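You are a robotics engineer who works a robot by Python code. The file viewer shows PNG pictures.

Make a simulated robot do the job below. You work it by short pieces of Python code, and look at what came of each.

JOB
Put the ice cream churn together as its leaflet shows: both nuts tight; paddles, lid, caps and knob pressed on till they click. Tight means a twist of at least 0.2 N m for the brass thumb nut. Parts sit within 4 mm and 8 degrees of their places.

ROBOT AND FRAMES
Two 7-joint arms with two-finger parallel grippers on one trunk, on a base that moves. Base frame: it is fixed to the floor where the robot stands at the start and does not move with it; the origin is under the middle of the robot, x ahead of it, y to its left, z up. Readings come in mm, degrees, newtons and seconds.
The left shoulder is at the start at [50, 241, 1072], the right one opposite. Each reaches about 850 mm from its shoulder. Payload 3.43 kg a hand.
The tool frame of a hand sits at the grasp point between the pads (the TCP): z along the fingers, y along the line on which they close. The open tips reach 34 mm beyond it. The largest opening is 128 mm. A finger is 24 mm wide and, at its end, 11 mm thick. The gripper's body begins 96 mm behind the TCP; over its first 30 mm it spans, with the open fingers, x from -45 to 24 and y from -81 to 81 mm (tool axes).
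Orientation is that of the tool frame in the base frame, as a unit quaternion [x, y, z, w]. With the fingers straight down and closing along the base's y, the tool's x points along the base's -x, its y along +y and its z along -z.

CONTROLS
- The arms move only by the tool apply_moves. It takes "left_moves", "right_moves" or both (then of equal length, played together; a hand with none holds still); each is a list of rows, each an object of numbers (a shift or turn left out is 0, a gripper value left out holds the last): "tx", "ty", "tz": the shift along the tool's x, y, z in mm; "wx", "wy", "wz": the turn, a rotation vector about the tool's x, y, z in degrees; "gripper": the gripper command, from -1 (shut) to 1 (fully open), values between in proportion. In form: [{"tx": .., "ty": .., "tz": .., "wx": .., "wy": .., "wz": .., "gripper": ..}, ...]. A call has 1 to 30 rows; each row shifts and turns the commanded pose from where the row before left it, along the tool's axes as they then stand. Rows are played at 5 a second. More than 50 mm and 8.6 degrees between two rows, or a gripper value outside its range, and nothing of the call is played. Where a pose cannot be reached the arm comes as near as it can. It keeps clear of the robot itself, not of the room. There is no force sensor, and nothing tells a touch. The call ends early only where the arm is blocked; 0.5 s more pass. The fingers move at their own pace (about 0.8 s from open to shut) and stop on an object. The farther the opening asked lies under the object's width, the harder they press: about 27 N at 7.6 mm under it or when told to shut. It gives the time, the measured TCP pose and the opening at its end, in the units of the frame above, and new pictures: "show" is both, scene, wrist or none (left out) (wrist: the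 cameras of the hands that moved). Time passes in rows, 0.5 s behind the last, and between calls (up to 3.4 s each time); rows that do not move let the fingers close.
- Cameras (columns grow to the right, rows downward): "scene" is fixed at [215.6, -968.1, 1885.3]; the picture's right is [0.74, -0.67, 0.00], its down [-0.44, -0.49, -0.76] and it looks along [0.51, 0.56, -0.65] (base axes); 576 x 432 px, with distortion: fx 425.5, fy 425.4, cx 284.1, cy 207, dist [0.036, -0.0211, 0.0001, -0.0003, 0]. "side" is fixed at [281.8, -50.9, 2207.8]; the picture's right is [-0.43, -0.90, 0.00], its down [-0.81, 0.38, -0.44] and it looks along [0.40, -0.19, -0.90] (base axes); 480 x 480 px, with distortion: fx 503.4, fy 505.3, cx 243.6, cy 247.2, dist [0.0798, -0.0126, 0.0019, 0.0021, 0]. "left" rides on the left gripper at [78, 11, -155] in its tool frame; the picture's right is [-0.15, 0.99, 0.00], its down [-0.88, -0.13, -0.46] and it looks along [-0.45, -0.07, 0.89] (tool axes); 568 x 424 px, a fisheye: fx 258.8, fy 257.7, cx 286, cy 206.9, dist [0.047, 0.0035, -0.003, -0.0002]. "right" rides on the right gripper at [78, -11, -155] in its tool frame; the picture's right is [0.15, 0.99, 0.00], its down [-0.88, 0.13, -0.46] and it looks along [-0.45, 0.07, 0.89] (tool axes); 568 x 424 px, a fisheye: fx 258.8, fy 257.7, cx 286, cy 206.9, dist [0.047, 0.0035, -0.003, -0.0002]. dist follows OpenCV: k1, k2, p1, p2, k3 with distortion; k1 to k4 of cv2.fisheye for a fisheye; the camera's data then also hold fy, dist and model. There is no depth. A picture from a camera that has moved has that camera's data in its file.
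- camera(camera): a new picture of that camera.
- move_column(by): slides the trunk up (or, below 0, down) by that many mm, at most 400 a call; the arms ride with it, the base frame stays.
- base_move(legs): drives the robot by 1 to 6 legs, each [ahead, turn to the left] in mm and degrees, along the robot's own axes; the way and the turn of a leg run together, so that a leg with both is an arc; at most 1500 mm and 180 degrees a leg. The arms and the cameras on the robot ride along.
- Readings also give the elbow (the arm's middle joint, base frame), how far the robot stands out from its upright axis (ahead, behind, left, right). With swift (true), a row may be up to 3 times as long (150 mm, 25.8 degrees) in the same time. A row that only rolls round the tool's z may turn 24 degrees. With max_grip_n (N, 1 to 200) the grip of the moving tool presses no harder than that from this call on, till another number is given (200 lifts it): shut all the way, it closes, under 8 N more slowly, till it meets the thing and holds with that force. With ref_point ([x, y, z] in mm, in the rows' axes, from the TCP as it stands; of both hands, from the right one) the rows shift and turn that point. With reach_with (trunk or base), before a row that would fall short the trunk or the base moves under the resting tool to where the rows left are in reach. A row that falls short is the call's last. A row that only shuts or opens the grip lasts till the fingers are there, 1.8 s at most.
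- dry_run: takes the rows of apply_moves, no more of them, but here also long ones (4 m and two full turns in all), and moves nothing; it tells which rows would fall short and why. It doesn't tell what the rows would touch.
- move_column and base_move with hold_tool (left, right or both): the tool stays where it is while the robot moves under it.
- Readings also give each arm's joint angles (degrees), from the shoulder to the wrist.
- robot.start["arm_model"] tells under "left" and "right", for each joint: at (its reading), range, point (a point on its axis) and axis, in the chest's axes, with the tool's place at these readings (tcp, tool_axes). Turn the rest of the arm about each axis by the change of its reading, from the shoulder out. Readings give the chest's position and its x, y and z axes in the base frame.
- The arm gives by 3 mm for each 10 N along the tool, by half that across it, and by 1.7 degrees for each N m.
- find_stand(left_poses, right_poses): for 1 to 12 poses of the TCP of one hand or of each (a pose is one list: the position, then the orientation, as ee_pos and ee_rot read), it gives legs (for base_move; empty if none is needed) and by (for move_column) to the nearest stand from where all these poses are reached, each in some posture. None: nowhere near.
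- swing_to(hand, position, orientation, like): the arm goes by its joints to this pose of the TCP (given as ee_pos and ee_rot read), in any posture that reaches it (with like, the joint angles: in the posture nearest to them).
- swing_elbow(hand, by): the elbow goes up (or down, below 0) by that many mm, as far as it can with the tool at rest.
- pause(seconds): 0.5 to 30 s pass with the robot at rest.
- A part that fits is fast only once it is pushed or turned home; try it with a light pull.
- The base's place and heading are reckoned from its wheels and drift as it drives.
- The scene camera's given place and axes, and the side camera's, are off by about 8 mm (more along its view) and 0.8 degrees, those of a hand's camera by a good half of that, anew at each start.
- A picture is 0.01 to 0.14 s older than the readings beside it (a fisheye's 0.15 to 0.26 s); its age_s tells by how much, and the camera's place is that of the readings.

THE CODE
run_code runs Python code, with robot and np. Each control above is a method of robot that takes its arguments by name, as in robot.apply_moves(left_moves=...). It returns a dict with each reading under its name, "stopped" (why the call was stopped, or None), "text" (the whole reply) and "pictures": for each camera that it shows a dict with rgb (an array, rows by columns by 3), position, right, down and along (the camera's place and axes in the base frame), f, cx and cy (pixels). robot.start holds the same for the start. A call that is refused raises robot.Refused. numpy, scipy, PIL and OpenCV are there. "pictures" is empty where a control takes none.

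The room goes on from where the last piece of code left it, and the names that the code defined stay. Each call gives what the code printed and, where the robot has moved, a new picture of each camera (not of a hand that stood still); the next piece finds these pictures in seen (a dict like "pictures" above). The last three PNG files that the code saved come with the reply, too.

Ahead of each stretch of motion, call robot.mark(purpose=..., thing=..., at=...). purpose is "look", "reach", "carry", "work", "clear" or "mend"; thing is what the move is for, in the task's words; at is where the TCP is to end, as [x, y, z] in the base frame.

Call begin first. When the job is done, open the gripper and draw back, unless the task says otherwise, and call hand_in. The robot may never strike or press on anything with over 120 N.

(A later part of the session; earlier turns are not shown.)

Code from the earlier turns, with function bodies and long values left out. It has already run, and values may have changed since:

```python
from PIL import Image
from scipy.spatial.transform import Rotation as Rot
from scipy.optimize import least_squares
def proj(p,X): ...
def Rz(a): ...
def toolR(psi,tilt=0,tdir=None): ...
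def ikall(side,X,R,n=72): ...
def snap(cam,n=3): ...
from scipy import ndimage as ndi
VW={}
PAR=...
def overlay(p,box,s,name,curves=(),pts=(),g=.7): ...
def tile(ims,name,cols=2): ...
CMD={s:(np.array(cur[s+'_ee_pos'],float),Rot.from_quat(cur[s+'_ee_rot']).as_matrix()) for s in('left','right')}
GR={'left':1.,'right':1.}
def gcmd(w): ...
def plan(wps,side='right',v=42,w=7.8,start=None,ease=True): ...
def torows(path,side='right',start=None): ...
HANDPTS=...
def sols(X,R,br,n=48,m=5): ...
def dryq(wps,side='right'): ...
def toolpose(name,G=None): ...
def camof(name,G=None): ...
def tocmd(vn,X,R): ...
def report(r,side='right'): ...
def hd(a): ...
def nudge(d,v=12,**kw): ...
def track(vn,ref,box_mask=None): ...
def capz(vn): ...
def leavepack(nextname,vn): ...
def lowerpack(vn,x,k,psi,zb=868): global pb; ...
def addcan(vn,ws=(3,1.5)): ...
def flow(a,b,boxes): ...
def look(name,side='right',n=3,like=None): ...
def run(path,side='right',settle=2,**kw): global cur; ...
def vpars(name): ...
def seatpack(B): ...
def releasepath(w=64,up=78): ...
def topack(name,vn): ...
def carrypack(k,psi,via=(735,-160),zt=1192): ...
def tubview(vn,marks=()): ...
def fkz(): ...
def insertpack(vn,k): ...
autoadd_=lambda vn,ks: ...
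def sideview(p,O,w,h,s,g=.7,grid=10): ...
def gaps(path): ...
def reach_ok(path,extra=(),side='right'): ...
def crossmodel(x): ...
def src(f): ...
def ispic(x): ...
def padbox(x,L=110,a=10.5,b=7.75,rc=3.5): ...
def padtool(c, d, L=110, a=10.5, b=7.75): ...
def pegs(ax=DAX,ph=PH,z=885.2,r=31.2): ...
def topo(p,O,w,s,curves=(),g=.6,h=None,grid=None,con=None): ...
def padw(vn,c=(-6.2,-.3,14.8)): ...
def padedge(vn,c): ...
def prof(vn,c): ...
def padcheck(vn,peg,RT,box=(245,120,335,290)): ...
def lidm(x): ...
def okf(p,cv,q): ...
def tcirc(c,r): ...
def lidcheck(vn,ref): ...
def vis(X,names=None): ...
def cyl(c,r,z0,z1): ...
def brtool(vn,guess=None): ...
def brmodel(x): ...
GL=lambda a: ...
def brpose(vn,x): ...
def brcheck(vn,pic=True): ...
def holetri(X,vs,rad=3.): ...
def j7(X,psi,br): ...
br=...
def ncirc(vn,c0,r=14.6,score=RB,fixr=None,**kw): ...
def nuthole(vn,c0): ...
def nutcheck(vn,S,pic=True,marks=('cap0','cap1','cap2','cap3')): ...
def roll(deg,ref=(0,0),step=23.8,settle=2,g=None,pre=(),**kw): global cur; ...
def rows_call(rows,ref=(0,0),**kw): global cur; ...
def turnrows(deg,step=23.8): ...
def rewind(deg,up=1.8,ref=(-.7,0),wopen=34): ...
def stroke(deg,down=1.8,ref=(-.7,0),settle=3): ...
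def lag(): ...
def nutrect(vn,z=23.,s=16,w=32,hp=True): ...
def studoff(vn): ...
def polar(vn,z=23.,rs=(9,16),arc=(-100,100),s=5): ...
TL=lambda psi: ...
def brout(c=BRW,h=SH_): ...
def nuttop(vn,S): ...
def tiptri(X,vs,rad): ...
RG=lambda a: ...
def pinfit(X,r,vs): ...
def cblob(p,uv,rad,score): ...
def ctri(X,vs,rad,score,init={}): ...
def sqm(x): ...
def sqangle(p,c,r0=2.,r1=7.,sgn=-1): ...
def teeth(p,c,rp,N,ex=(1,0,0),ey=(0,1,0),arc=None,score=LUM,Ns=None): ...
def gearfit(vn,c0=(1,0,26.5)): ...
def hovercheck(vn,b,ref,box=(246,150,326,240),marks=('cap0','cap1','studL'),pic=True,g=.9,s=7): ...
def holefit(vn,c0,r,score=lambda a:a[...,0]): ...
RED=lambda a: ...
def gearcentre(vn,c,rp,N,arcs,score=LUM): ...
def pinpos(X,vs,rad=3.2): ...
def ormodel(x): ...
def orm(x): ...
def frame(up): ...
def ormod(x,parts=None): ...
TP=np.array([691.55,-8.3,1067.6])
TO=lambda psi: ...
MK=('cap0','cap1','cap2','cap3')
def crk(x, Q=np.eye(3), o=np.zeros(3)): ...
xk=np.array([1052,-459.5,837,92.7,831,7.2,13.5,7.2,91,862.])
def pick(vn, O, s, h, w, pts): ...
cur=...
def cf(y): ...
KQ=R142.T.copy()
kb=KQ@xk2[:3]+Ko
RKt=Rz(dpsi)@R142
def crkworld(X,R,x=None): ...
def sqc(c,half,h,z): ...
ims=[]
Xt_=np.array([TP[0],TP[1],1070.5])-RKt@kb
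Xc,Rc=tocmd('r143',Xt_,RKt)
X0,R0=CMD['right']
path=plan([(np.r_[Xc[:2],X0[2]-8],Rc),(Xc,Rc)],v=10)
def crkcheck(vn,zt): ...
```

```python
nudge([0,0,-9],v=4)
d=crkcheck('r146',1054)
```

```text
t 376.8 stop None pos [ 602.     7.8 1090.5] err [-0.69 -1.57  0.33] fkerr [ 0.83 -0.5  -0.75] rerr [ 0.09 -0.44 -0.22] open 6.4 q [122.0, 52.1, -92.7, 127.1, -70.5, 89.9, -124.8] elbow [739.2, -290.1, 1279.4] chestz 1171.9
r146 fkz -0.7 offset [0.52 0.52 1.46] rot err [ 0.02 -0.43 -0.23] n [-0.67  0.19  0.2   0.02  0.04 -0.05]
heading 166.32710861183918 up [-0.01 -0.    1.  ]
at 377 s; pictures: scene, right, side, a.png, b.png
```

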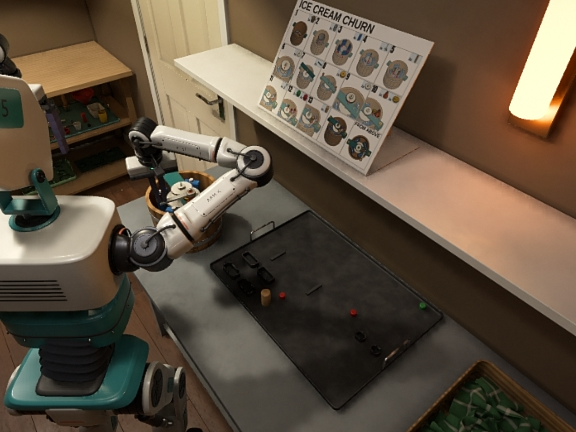

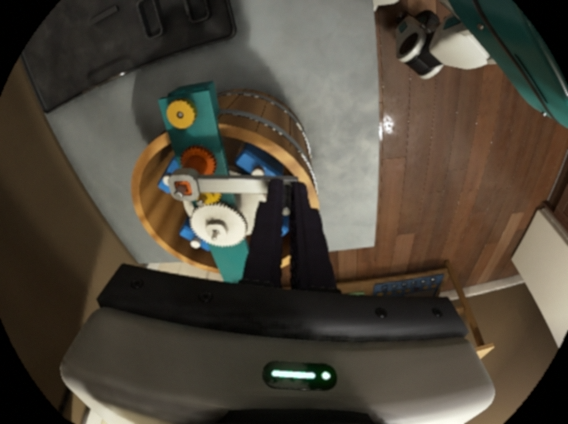

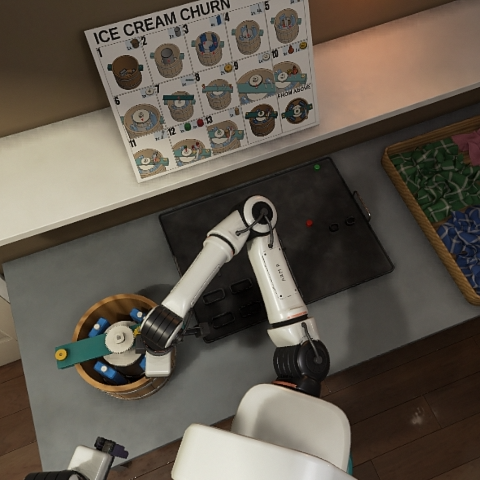

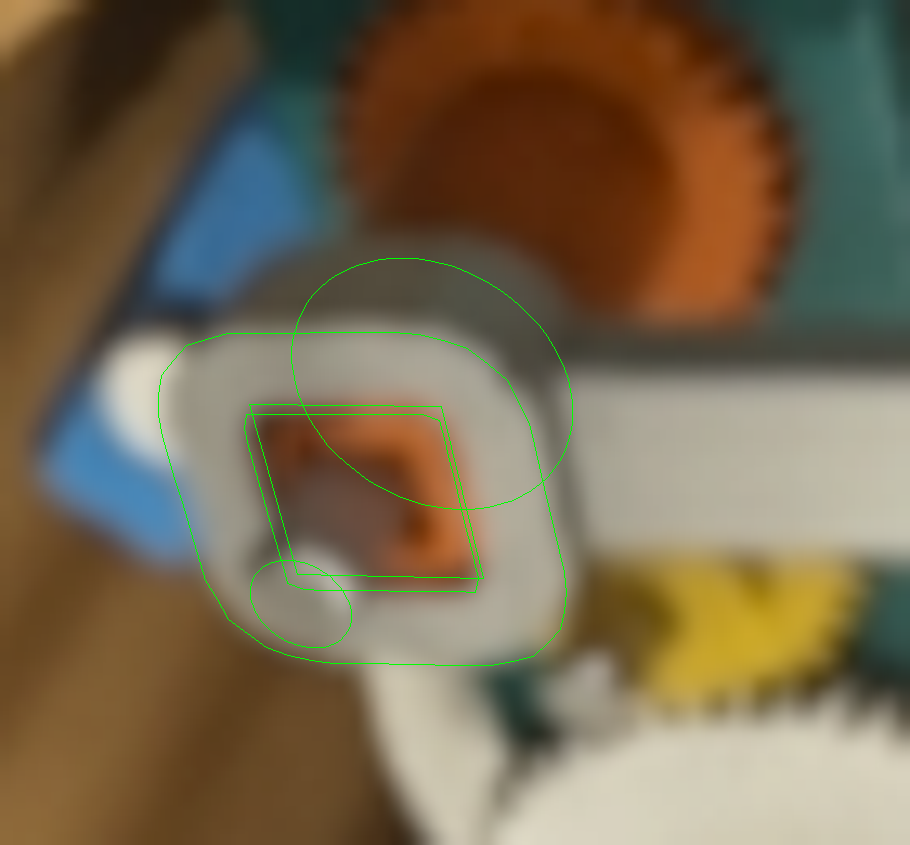

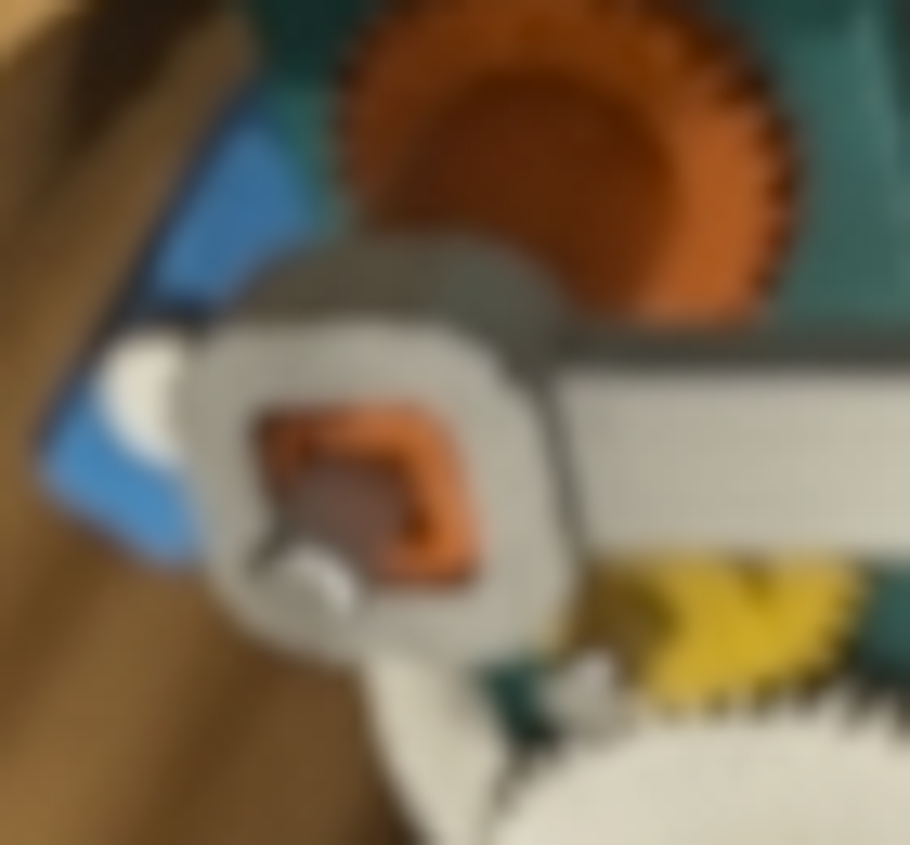

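```python
print({k:PAR[k] for k in PAR if k in ('green','red1','red2','knob')})
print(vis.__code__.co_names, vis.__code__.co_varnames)
def bestviews(X,n=8,since=0):
    out=[]
    for vn in VW:
        try: q=camof(vn)
        except Exception: continue
        if not (vn[0] in 'rl' and vn[1:].isdigit()): continue
        pos=np.array(q['position']); d=X-pos
        ca=d@np.array(q['along'])/np.linalg.norm(d)
        u=np.ravel(proj(q,X))
        if ca>0.45 and 12<u[0]<556 and 12<u[1]<412 and not (u[1]>255) and np.hypot(u[0]-286,u[1]-207)<275:
            out.append((np.linalg.norm(d),vn,np.round(u),round(np.degrees(np.arcsin(-d[2]/np.linalg.norm(d)))),round(np.degrees(np.arctan2(d[1],d[0])))))
    out.sort(key=lambda t:t[0])
    return out[:n]
for k in ['green','red1','red2']:
    print(k)
    for t in bestviews(np.array(PAR[k]),14): print('  ',round(t[0]),t[1:])
```

```text
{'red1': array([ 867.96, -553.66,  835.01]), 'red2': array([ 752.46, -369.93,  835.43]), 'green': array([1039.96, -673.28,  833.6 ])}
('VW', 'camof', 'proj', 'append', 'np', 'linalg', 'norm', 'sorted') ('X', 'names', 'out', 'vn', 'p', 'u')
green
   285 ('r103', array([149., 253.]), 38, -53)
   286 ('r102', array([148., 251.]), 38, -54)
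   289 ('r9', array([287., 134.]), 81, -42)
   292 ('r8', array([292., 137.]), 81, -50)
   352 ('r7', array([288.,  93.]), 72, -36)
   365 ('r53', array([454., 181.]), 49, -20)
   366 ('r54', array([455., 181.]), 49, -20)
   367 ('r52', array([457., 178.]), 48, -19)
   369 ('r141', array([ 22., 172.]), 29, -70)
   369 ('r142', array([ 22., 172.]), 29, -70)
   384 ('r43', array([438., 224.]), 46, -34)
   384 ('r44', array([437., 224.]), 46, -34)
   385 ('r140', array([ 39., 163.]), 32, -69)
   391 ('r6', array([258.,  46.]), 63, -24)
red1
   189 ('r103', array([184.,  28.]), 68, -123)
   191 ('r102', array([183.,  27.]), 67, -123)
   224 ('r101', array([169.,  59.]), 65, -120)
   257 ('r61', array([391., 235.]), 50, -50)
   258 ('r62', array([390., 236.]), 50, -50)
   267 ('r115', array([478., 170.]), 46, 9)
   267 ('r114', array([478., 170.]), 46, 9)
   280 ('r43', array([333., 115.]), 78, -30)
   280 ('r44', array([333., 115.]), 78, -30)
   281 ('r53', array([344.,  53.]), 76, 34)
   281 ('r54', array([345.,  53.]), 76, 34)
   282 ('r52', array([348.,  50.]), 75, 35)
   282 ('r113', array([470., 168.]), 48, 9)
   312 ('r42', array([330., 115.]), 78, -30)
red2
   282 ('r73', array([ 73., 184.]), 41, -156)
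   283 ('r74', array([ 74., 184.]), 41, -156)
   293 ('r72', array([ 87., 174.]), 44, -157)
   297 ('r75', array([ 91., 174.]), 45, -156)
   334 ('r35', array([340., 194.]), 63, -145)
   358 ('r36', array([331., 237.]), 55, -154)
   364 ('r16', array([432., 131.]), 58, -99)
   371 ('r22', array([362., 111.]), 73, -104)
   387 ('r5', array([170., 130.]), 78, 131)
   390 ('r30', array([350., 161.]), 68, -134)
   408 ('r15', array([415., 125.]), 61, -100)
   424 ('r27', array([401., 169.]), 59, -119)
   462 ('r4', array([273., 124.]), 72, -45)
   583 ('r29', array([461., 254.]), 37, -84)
at 377 s; pictures: none, as the robot has not moved
```

```python
def capc(c,r,z0,z1):
    return [tcirc(np.array([c[0],c[1],z1]),r),tcirc(np.array([c[0],c[1],z0]),r)]
def zoomtile(X,vs,curves,name,half=18,s=12,cols=3,g=0.7):
    ims=[]
    for vn in vs:
        q=camof(vn); u=np.ravel(proj(q,X)); b=(int(u[0]-half),int(u[1]-half),int(u[0]-half)+2*half,int(u[1]-half)+2*half)
        ims.append(overlay(q,b,s,None,curves=curves,g=g))
    tile(ims,name,cols)
G=np.array(PAR['green'])
zoomtile(G,['r103','r9','r53','r142','r43','r140'],[],'a.png')
zoomtile(np.array(PAR['red1']),['r103','r61','r115','r43','r101','r53'],[],'b.png',half=22,s=10)
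```

```text
at 377 s; pictures: a.png, b.png
```

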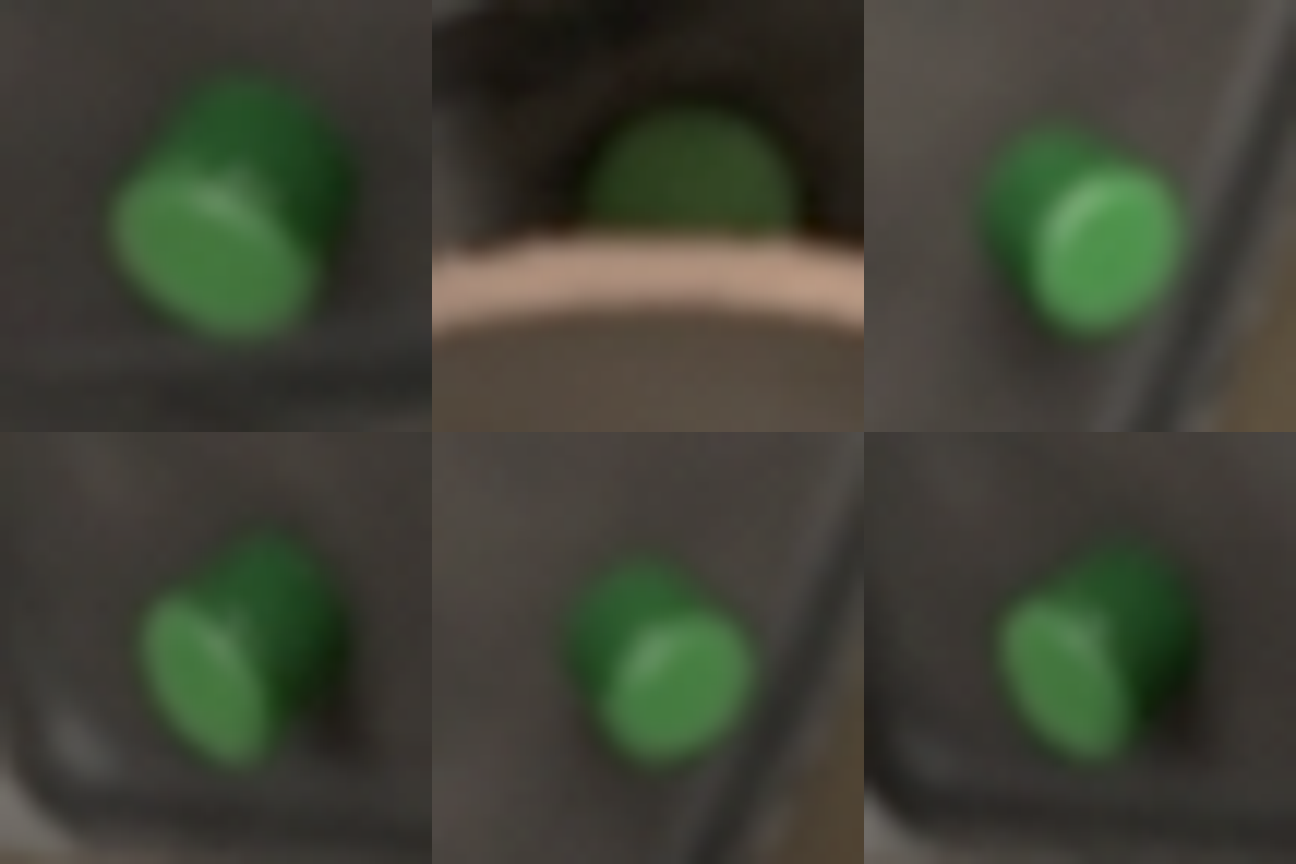

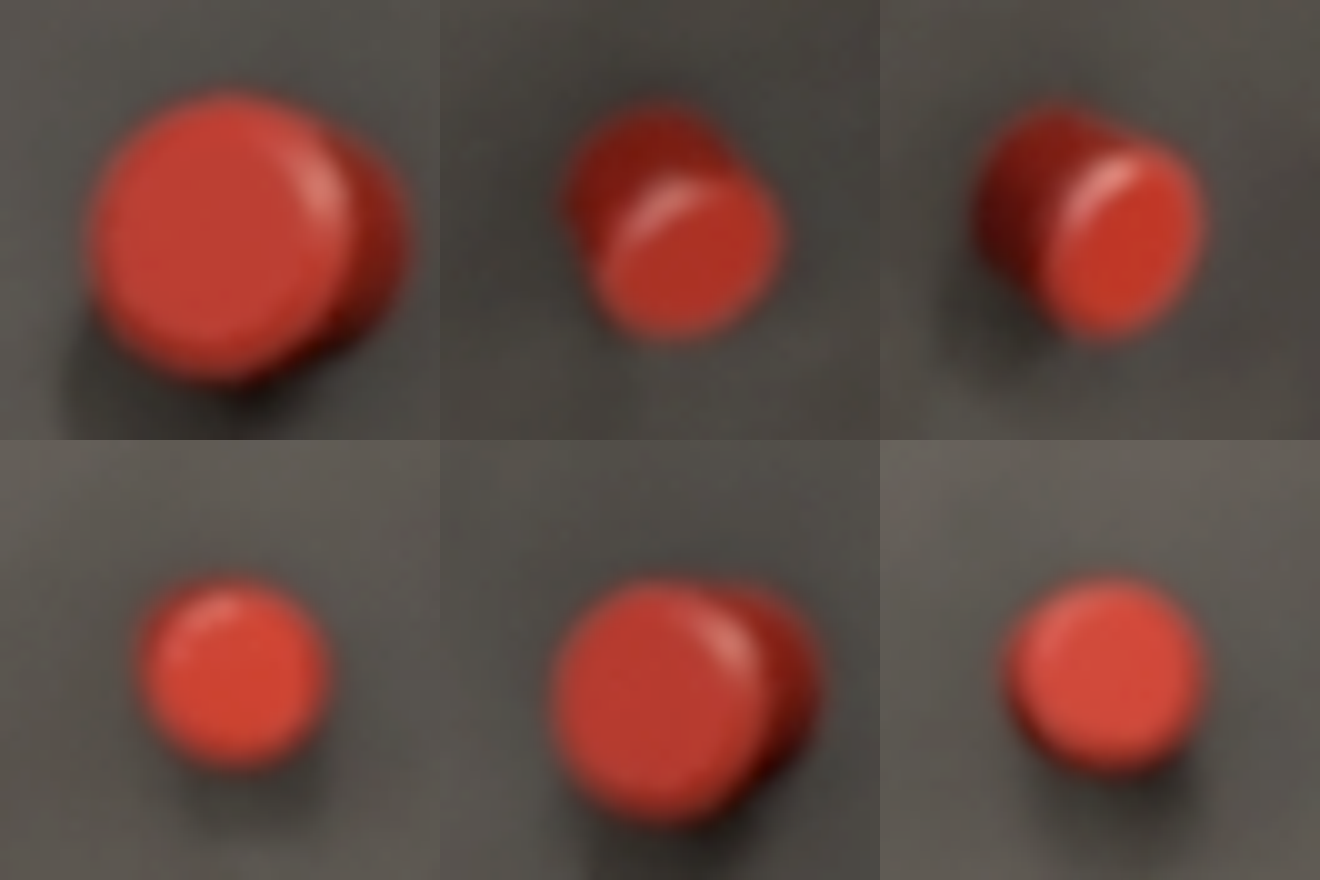

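```python
from scipy.spatial import ConvexHull
GRN=lambda a:(a[...,1]-0.5*(a[...,0]+a[...,2]))
RDN=lambda a:(a[...,0]-0.5*(a[...,1]+a[...,2]))
def silpts(q,X,score,half=26,sq=True):
    u=np.ravel(proj(q,X)); a=np.asarray(q['rgb'],float)
    s=score(a)
    out=[]
    for th in np.radians(np.arange(0,360,6)):
        rr=np.arange(0,half,0.1); xs=u[0]+rr*np.cos(th); ys=u[1]+rr*np.sin(th)
        v=ndi.map_coordinates(s,[ys,xs],order=1)
        bg=np.median(v[-30:])
        idx=np.where(v-bg>10)[0]
        if len(idx)==0: continue
        e=idx[np.argmax(np.r_[np.diff(idx)>3,True])]
        g=np.gradient(ndi.gaussian_filter1d(v,5))
        lo=max(e-28,0); k=lo+np.argmin(g[lo:e+12])
        out.append([xs[k],ys[k]])
    return np.array(out)
def capmodel(c,r,z0,z1,up=None,ch=1.0):
    return np.vstack([tcirc(np.array([c[0],c[1],z1]),r-ch),tcirc(np.array([c[0],c[1],z1-ch]),r),tcirc(np.array([c[0],c[1],z0]),r)])
def hulld(uv,pts):
    h=ConvexHull(uv); return (pts@h.equations[:,:2].T+h.equations[:,2]).max(1)
def capfit(X,vs,score,z0=824.2,r=9.5,h=16,fix=None):
    qs=[camof(v) for v in vs]; ps=[silpts(q,X,score) for q in qs]
    def f(x):
        rr,hh=(x[2],x[3]) if fix is None else fix
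        M=capmodel(x[:2],rr,z0,z0+hh)
        return np.concatenate([hulld(proj(q,M),p_-x[4+2*i:6+2*i]) for i,(q,p_) in enumerate(zip(qs,ps))]+[x[4:]*1.0])
    s=least_squares(f,np.r_[X[:2],r,h,np.zeros(2*len(vs))],loss='soft_l1',f_scale=0.4,diff_step=None,x_scale=1.0)
    print(np.round(s.x[:4],2),'shifts',np.round(s.x[4:],1),'rms',np.round(np.median(np.abs(s.fun)),2))
    return s.x,ps
xG,_=capfit(G,['r103','r53','r142','r43','r140'],GRN)
x1_,_=capfit(np.array(PAR['red1']),['r103','r61','r115','r43','r101','r53'],RDN)
x2_,_=capfit(np.array(PAR['red2']),['r73','r72','r35','r36','r16','r22'],RDN)
zoomtile(G,['r103','r9','r53','r142','r43','r140'],capc(xG,xG[2],824.2,824.2+xG[3]),'a.png')
zoomtile(np.array(PAR['red1']),['r103','r61','r115','r43','r101','r53'],capc(x1_,x1_[2],824.2,824.2+x1_[3]),'b.png',half=22,s=10)
zoomtile(np.array(PAR['red2']),['r73','r72','r35','r36','r16','r22'],capc(x2_,x2_[2],824.2,824.2+x2_[3]),'c.png',half=22,s=10)
```

```text
[1039.96 -673.69    8.34   14.89] shifts [ 0.  -0.6  0.4  0.   0.2 -0.4  0.5  0.3 -0.2  0.1] rms 0.18
[ 868.64 -554.19    8.65   14.44] shifts [-0.  -0.4  0.3  0.8  0.  -0.3 -0.1  0.   0.   1.3  0.  -0.7] rms 0.19
[ 751.97 -370.38    8.33   14.28] shifts [-0.4  0.  -0.1 -0.1  0.   0.3  0.3 -0.  -2.2 -0.7  0.6 -0.2] rms 0.35
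at 377 s; pictures: a.png, b.png, c.png
```

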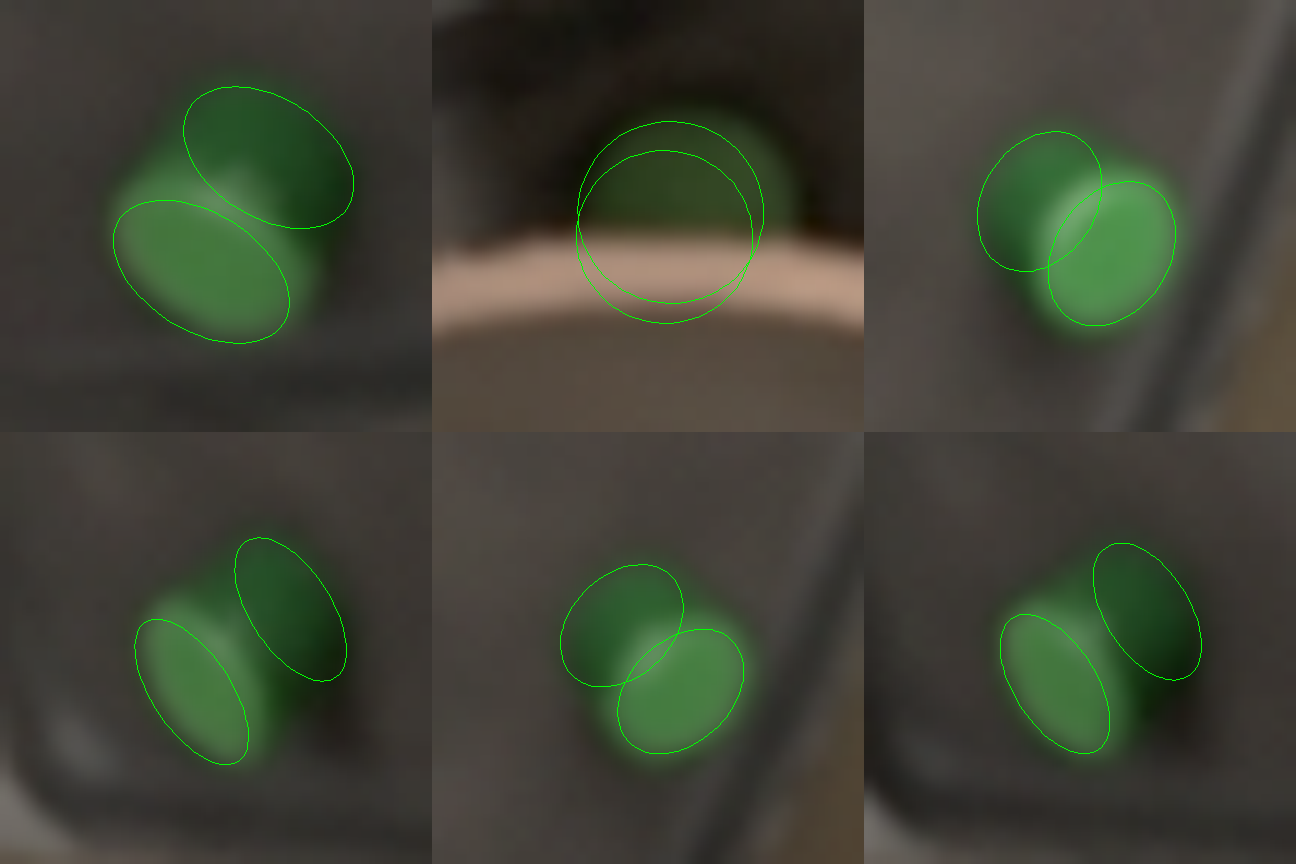

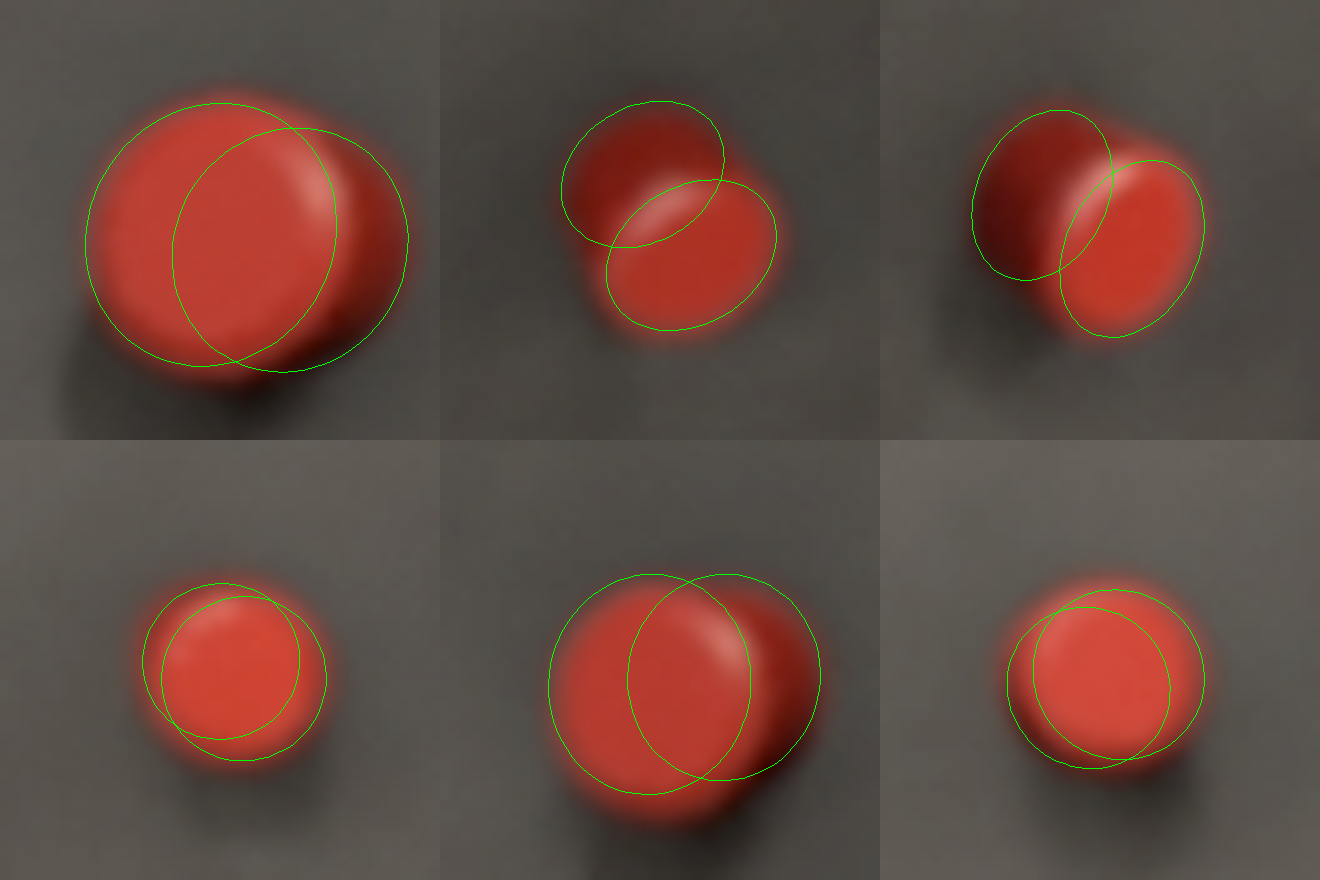

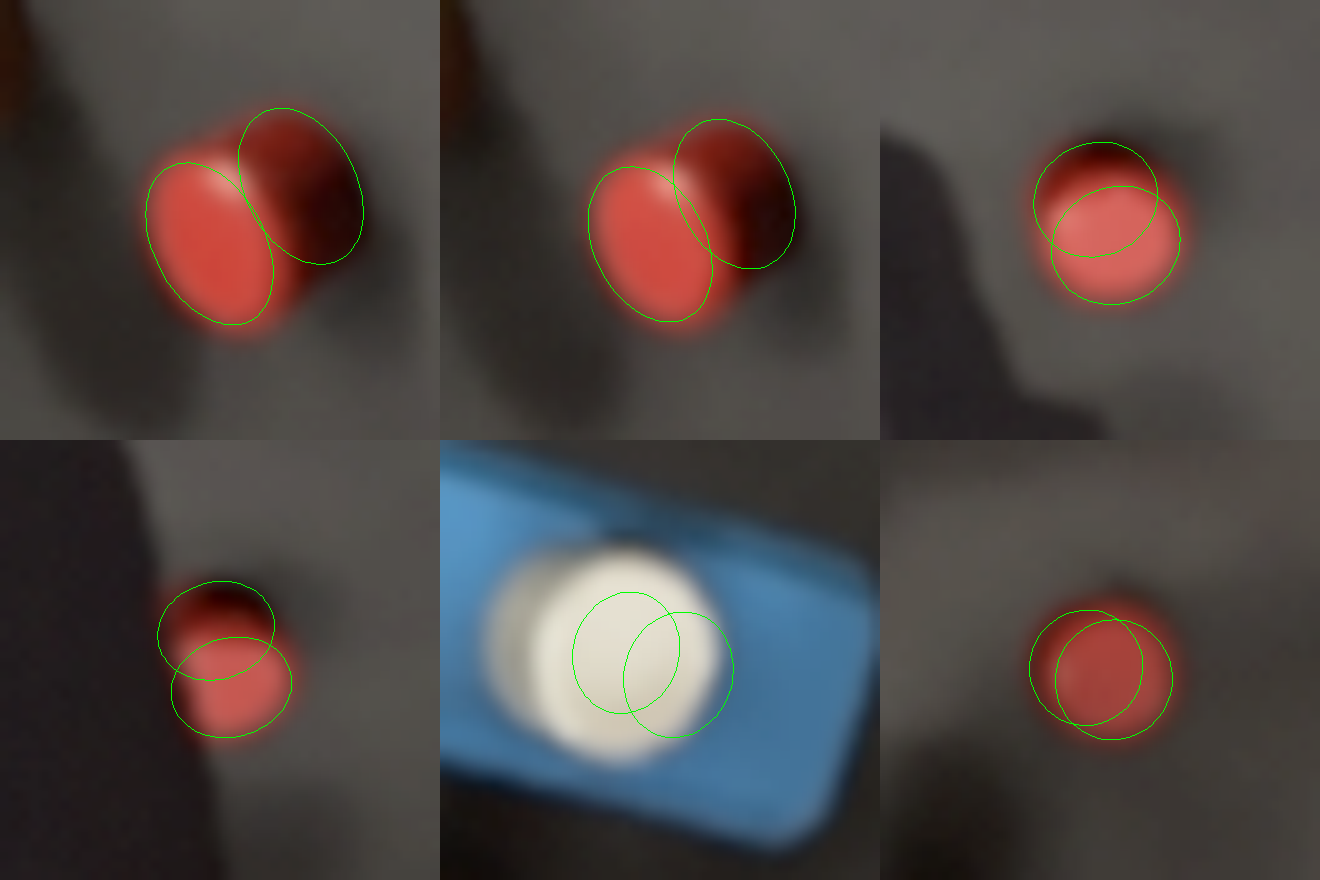

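```python
GC=np.array([1040.0,-673.7,824.2]); R1C=np.array([868.5,-554.2,824.2]); R2C=np.array([752.0,-370.4,824.2])
ims=[topo(camof(vn),np.array([GC[0],GC[1],832.]),140,3.6,curves=[tcirc(np.array([GC[0],GC[1],832.]),r) for r in (9,30)],g=0.6) for vn in ['r103','r53','r142','r43']]
tile(ims,'a.png')
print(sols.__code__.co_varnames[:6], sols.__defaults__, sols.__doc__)
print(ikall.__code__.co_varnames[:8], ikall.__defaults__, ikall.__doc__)
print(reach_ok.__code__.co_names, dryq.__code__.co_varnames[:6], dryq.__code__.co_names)
print(HANDPTS)
```

```text
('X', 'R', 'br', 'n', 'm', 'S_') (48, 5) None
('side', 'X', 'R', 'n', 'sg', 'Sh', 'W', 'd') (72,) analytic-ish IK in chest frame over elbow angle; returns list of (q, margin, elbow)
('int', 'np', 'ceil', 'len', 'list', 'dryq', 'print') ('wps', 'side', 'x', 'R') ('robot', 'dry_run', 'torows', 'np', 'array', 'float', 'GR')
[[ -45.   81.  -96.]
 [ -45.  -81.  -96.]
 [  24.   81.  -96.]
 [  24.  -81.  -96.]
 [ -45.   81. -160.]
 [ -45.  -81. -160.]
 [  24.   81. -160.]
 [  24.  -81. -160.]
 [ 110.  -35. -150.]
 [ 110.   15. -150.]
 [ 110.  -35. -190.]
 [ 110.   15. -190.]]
at 377 s; pictures: a.png
```

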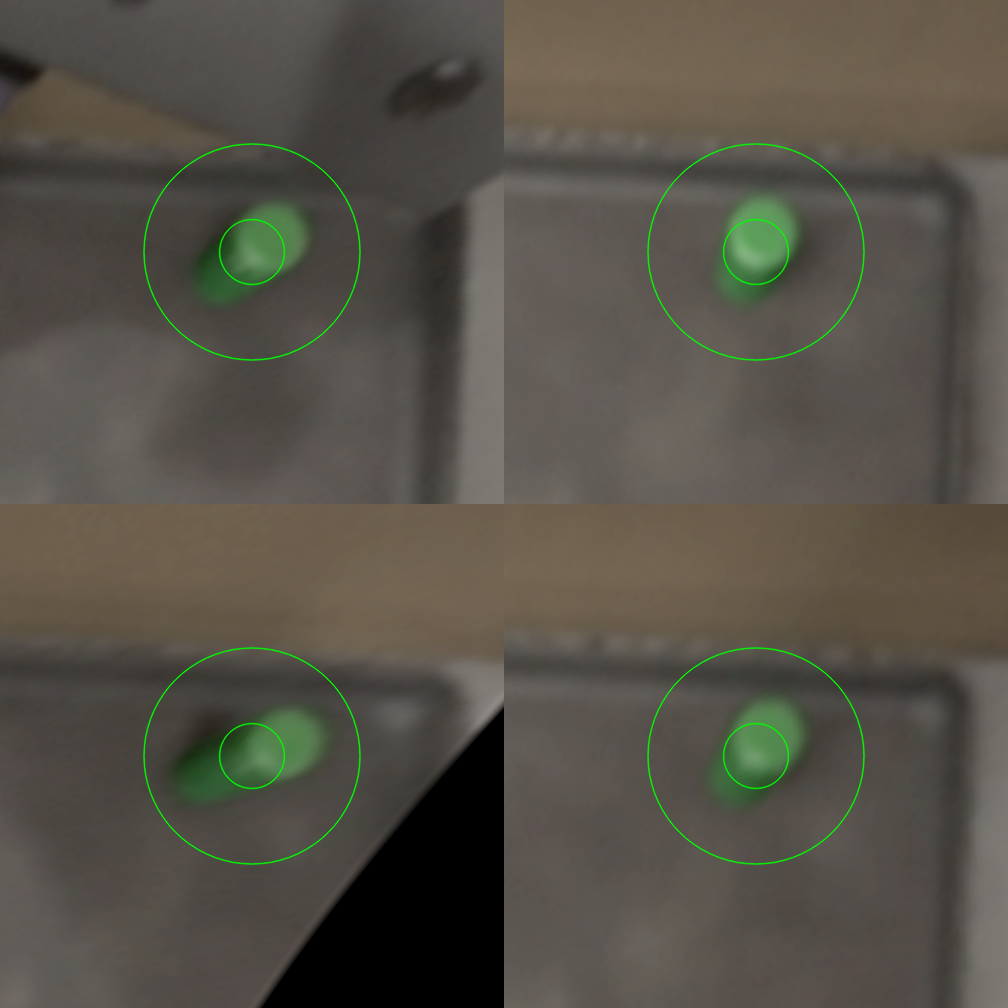

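```python
def wallgap(P_): return (1106+0.058*(P_[...,1]+145)-P_[...,0])
def fingerpts(X,R,op):
    pts=[]
    for sx in(-12,12):
        for sy in(-1,1):
            for z,t in((34.5,0),(34.5,10.5),(-9,10.5),(-9,16.5),(-60,20)):
                pts.append(X+R@np.array([sx,sy*(op/2+t),z]))
    return np.array(pts)
def capgrasp(C_,psi,tilt,a=6,clear=2.0):
    R=toolR(psi,tilt,psi)
    low=np.array([-12,0,34.5]) if tilt>0 else np.array([12,0,34.5])
    corner=C_+np.array([0,0,clear])-a*hd(psi)*np.sign(tilt)
    return corner-R@low,R
for psi in(-10,-20,-28,-35):
    for tilt in(26,30,33,36,40):
        X,R=capgrasp(GC,psi,tilt)
        Wp=X-236*R[:,2]
        fp=fingerpts(X,R,28); hp=HANDPTS@R.T+X
        s=sols(X,R)
        print(psi,tilt,np.round(X),'reach',round(np.linalg.norm(Wp-np.array([447,-268,1171]))),'finger wall',round(wallgap(fp).min()),'hand wall',round(wallgap(hp).min()),len(s))
```

```text
Traceback (most recent call last):
  File "code246", line 20, in <module>
    s=sols(X,R)
TypeError: sols() missing 1 required positional argument: 'br'
at 377 s; pictures: none, as the robot has not moved
```

```python
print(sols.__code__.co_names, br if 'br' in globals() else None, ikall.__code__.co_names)
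print(cur['right'].keys() if isinstance(cur,dict) and 'right' in cur else type(cur))
for psi in(-10,-20,-28,-35):
    for tilt in(26,30,33,36,40):
        X,R=capgrasp(GC,psi,tilt)
        Wp=X-236*R[:,2]
        fp=fingerpts(X,R,28); hp=HANDPTS@R.T+X
        print(psi,tilt,np.round(X),'reach',round(np.linalg.norm(Wp-np.array([447,-268,1171]))),'finger wall',round(wallgap(fp).min()),'hand wall',round(wallgap(hp).min()))
```

```text
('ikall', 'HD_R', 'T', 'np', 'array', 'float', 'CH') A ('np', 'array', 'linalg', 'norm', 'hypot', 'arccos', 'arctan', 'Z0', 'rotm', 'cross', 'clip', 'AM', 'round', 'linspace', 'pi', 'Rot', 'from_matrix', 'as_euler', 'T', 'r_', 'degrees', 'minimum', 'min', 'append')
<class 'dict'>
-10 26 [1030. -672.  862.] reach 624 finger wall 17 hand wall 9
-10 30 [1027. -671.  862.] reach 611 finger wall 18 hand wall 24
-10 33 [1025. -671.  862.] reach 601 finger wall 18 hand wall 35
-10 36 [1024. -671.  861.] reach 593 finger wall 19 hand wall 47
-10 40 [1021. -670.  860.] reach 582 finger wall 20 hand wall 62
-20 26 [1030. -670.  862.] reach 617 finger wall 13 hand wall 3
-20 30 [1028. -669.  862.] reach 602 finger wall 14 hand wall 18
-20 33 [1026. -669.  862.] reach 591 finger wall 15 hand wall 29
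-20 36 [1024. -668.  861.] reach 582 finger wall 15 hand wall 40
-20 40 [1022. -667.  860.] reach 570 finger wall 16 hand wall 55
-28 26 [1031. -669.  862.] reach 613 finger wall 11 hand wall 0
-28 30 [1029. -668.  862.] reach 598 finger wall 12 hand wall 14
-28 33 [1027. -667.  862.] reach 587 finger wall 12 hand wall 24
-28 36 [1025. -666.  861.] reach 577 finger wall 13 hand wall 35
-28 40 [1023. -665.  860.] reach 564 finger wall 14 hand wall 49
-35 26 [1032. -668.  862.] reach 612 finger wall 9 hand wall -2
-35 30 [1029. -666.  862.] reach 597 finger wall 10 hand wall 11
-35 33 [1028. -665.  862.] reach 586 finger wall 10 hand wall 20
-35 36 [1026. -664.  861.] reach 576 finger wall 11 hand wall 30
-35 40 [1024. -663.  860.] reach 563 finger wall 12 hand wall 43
at 377 s; pictures: none, as the robot has not moved
```

```python
XG,RGn=capgrasp(GC,-22,35)
XGh=XG-RGn[:,2]*30+np.array([0,0,6.])
X0,R0=CMD['right']
def TT(psi,t): # t>0 leans toward psi (camera on the upper side)
    return toolR(psi,abs(t),psi if t>=0 else psi-180)
g_old=GR['right']; GR['right']=gcmd(26)
wps=[(X0+np.array([0,0,30.]),R0,26),(np.array([615,-35,1140.]),TT(225,-8),27),(np.array([660,-140,1120.]),TT(175,-3),28),(np.array([725,-280,1045.]),TT(115,0),30),(np.array([805,-430,965.]),TT(55,7),30),(np.array([900,-570,925.]),TT(5,22),30),(XGh,RGn,30)]
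path=plan(wps,v=45,w=13)
print(len(path)); gaps(path); print(reach_ok(path,extra=[(XG,RGn)]))
GR['right']=g_old
for X,R,g in path:
    print(np.round(X),round(np.degrees(np.arctan2(R[1,0],R[0,0]))),'wrist',np.round(X-236*R[:,2]),round(g,2))
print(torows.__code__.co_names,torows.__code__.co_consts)
```

```text
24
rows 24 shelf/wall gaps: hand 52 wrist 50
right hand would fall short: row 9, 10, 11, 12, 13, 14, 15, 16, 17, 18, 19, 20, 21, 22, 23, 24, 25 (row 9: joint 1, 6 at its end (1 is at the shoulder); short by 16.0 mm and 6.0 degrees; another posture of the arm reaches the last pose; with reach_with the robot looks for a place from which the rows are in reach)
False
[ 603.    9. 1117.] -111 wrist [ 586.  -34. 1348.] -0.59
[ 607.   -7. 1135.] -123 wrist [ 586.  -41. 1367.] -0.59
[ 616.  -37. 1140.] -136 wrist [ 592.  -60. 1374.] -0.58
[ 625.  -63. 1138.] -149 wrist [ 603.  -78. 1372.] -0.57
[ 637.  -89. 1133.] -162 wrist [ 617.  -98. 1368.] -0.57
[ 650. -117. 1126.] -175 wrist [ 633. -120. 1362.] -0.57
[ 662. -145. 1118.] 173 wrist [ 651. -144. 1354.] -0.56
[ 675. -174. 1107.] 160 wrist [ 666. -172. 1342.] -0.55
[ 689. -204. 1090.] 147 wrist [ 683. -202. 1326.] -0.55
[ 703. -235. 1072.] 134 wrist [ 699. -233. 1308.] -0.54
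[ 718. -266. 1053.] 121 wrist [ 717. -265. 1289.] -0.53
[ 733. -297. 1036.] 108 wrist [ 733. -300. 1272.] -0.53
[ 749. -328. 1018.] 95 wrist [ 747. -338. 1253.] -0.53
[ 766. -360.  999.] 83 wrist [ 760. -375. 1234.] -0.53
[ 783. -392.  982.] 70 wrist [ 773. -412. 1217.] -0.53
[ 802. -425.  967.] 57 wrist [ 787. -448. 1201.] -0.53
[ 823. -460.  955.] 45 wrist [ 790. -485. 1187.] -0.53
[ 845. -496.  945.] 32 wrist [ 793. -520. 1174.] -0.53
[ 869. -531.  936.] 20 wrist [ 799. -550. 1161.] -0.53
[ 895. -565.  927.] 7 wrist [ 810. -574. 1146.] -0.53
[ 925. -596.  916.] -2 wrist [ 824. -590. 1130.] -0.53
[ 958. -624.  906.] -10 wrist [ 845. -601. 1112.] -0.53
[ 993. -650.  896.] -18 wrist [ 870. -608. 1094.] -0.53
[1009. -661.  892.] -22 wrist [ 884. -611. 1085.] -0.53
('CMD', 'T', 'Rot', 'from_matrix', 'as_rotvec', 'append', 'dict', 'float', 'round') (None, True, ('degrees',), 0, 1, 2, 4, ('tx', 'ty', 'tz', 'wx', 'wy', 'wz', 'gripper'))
at 377 s; pictures: scene, side
```

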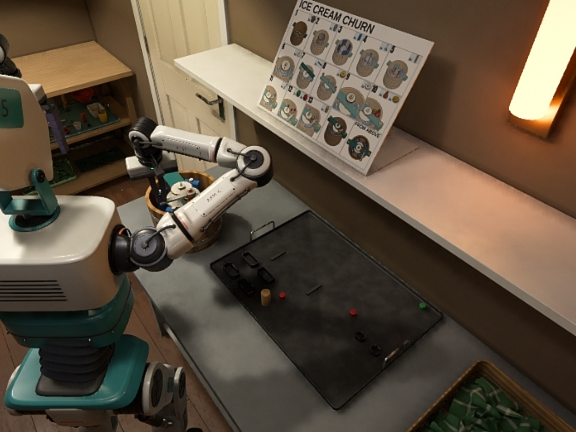

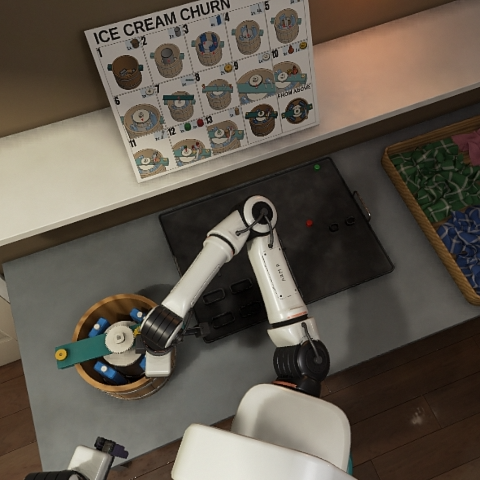

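```python
g_old=GR['right']; GR['right']=gcmd(26)
wps=[(X0+np.array([0,0,30.]),R0,26),(np.array([630,-25,1135.]),TT(228,-9),27),(np.array([705,-110,1105.]),TT(185,-6),28),(np.array([790,-220,1020.]),TT(135,-2),30),(np.array([860,-360,950.]),TT(80,3),30),(np.array([920,-530,920.]),TT(20,16),30),(XGh,RGn,30)]
path=plan(wps,v=45,w=13)
print(len(path)); gaps(path); print(reach_ok(path,extra=[(XG,RGn)]))
GR['right']=g_old
for X,R,g in path:
    print(np.round(X),round(np.degrees(np.arctan2(R[1,0],R[0,0]))),'wrist',np.round(X-236*R[:,2]),round(g,2))
```

```text
23
rows 23 shelf/wall gaps: hand 52 wrist 20
every row is in reach
True
[ 603.    9. 1117.] -111 wrist [ 586.  -34. 1349.] -0.59
[ 615.   -7. 1132.] -123 wrist [ 593.  -41. 1365.] -0.58
[ 636.  -32. 1135.] -136 wrist [ 611.  -58. 1368.] -0.58
[ 658.  -57. 1129.] -149 wrist [ 631.  -75. 1362.] -0.57
[ 682.  -83. 1118.] -162 wrist [ 655.  -93. 1352.] -0.57
[ 705. -110. 1105.] -175 wrist [ 681. -112. 1340.] -0.56
[ 728. -137. 1087.] 172 wrist [ 707. -136. 1322.] -0.55
[ 751. -165. 1064.] 159 wrist [ 735. -161. 1299.] -0.55
[ 773. -194. 1038.] 146 wrist [ 762. -189. 1274.] -0.54
[ 793. -225. 1017.] 133 wrist [ 787. -219. 1253.] -0.53
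[ 811. -256.  998.] 120 wrist [ 808. -255. 1234.] -0.53
[ 828. -289.  979.] 107 wrist [ 826. -292. 1215.] -0.53
[ 844. -322.  963.] 94 wrist [ 842. -330. 1199.] -0.53
[ 859. -357.  951.] 81 wrist [ 857. -368. 1187.] -0.53
[ 872. -392.  943.] 69 wrist [ 860. -411. 1178.] -0.53
[ 883. -427.  936.] 56 wrist [ 859. -451. 1170.] -0.53
[ 895. -464.  931.] 43 wrist [ 857. -490. 1162.] -0.53
[ 907. -501.  925.] 30 wrist [ 857. -526. 1154.] -0.53
[ 923. -537.  919.] 18 wrist [ 857. -557. 1144.] -0.53
[ 945. -574.  911.] 6 wrist [ 855. -577. 1129.] -0.53
[ 970. -611.  903.] -5 wrist [ 861. -593. 1112.] -0.53
[ 997. -646.  895.] -17 wrist [ 875. -606. 1094.] -0.53
[1009. -661.  892.] -22 wrist [ 884. -611. 1085.] -0.53
at 377 s; pictures: scene, side
```

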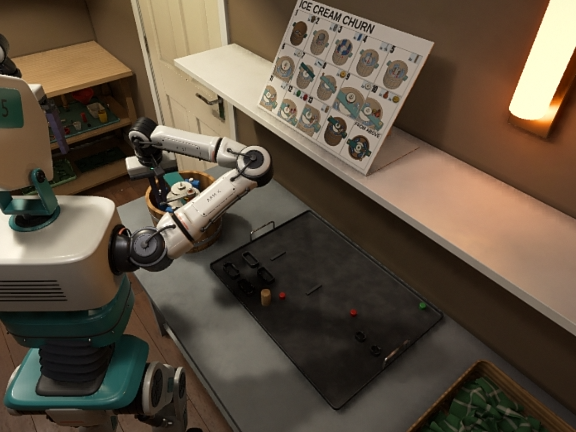

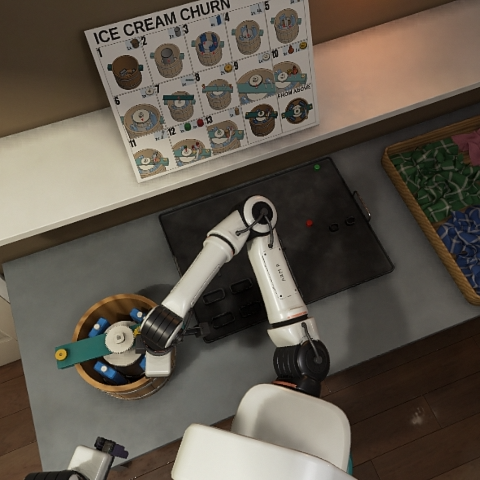

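```python
robot.mark(purpose='clear',thing='crank',at=[float(v) for v in X0+np.array([0,0,42.])])
r=robot.apply_moves(right_moves=[{'gripper':gcmd(26)}]); GR['right']=gcmd(26); report(r)
run(plan([(X0+np.array([0,0,42.]),R0)],v=22))
d=hovercheck('r147',kb,TP,marks=MK,pic=False)
p=camof('r147')
xk3=xk.copy(); xk3[:5]=[TP[0],TP[1],1055.3,166.3,1050.3]; xk3[9]=1055.3+863-836.19
overlay(p,(150,120,330,240),6,'a.png',curves=crk(xk3),g=0.85)
```

```text
t 377.7 stop None pos [ 603.4    8.1 1089.3] err [ 0.71 -1.27 -0.87] fkerr [ 0.46 -0.58 -2.45] rerr [-0.04  0.18 -0.33] open 25.8 q [121.6, 52.4, -92.7, 127.0, -70.3, 89.6, -125.1] elbow [739.4, -292.7, 1279.4] chestz 1171.8
t 378.8 stop None pos [ 602.8    9.4 1132.2] err [0.11 0.03 0.03] fkerr [ 0.77 -0.82  0.11] rerr [-0.04  0.18 -0.33] open 25.8 q [126.4, 50.7, -90.5, 121.7, -64.4, 94.0, -127.3] elbow [729.8, -289.4, 1295.6] chestz 1170.7
r147 fkz 0.1 offset [ 0.29  0.3  28.84] rot err [-0.13  0.2  -0.18] n [-0.82 -0.39  0.23  0.03  0.    0.08]
at 379 s; pictures: scene, right, side, a.png
```

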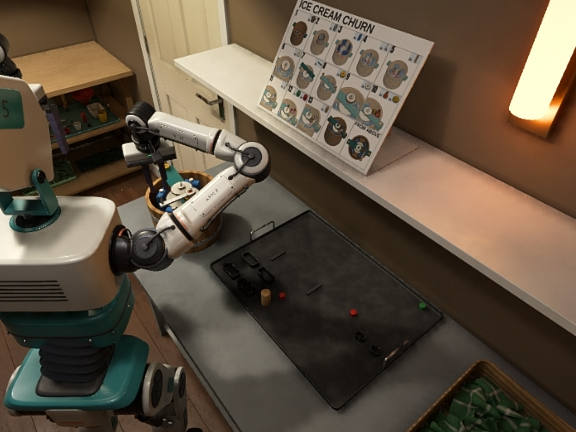

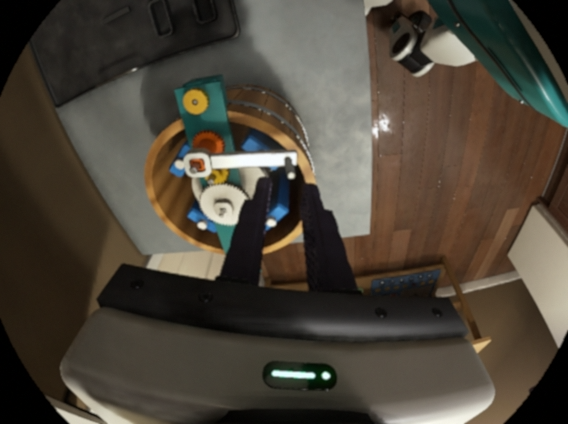

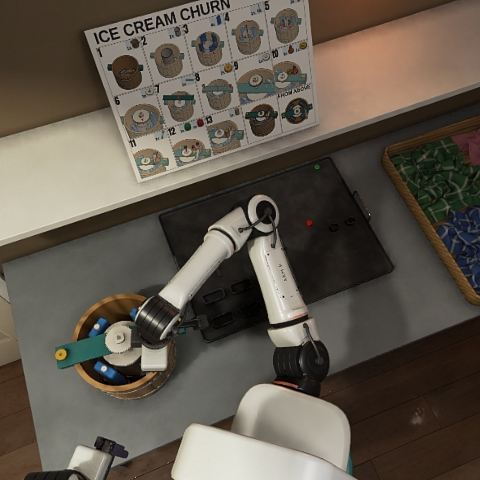

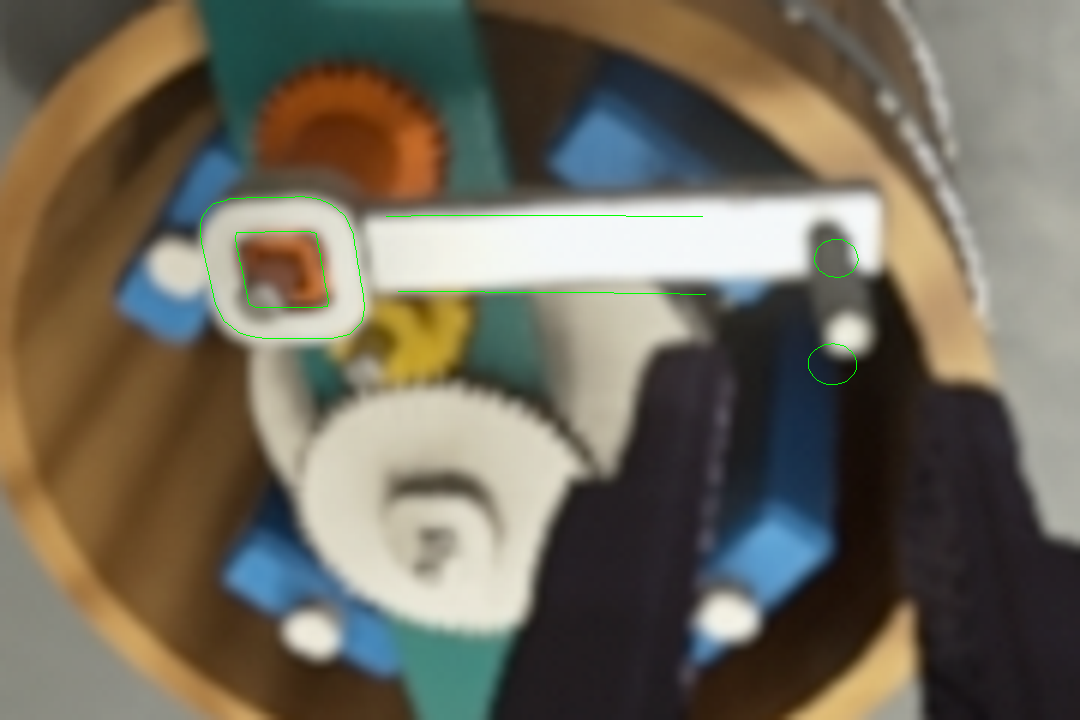

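```python
xk0=xk.copy(); xk0[:5]=[0,0,0,0,-5.04]; xk0[9]=863-836.19
def crkpose(h,tilt,dz=0,roll=0,dx=0,dy=0):
    Q=Rz(h)@Rot.from_rotvec([roll,tilt,0],degrees=True).as_matrix()
    o=np.array([TP[0]+dx,TP[1]+dy,1055.3+dz])
    return [c@Q.T+o for c in crk(xk0)]
ims=[]
for h,t in[(166.3,5),(167.3,4)]:
    ims.append(overlay(p,(178,140,308,190),9,None,curves=crkpose(h,t,0.5),g=1.0))
tile(ims,'a.png',1)
sc_=snap('scene',5); sd_=snap('side',5)
Image.fromarray(np.clip(sc_['rgb'],0,255).astype(np.uint8)).crop((135,160,225,230)).resize((1080,840),Image.BICUBIC).save('b.png')
```

```text
at 379 s; pictures: a.png, b.png
```

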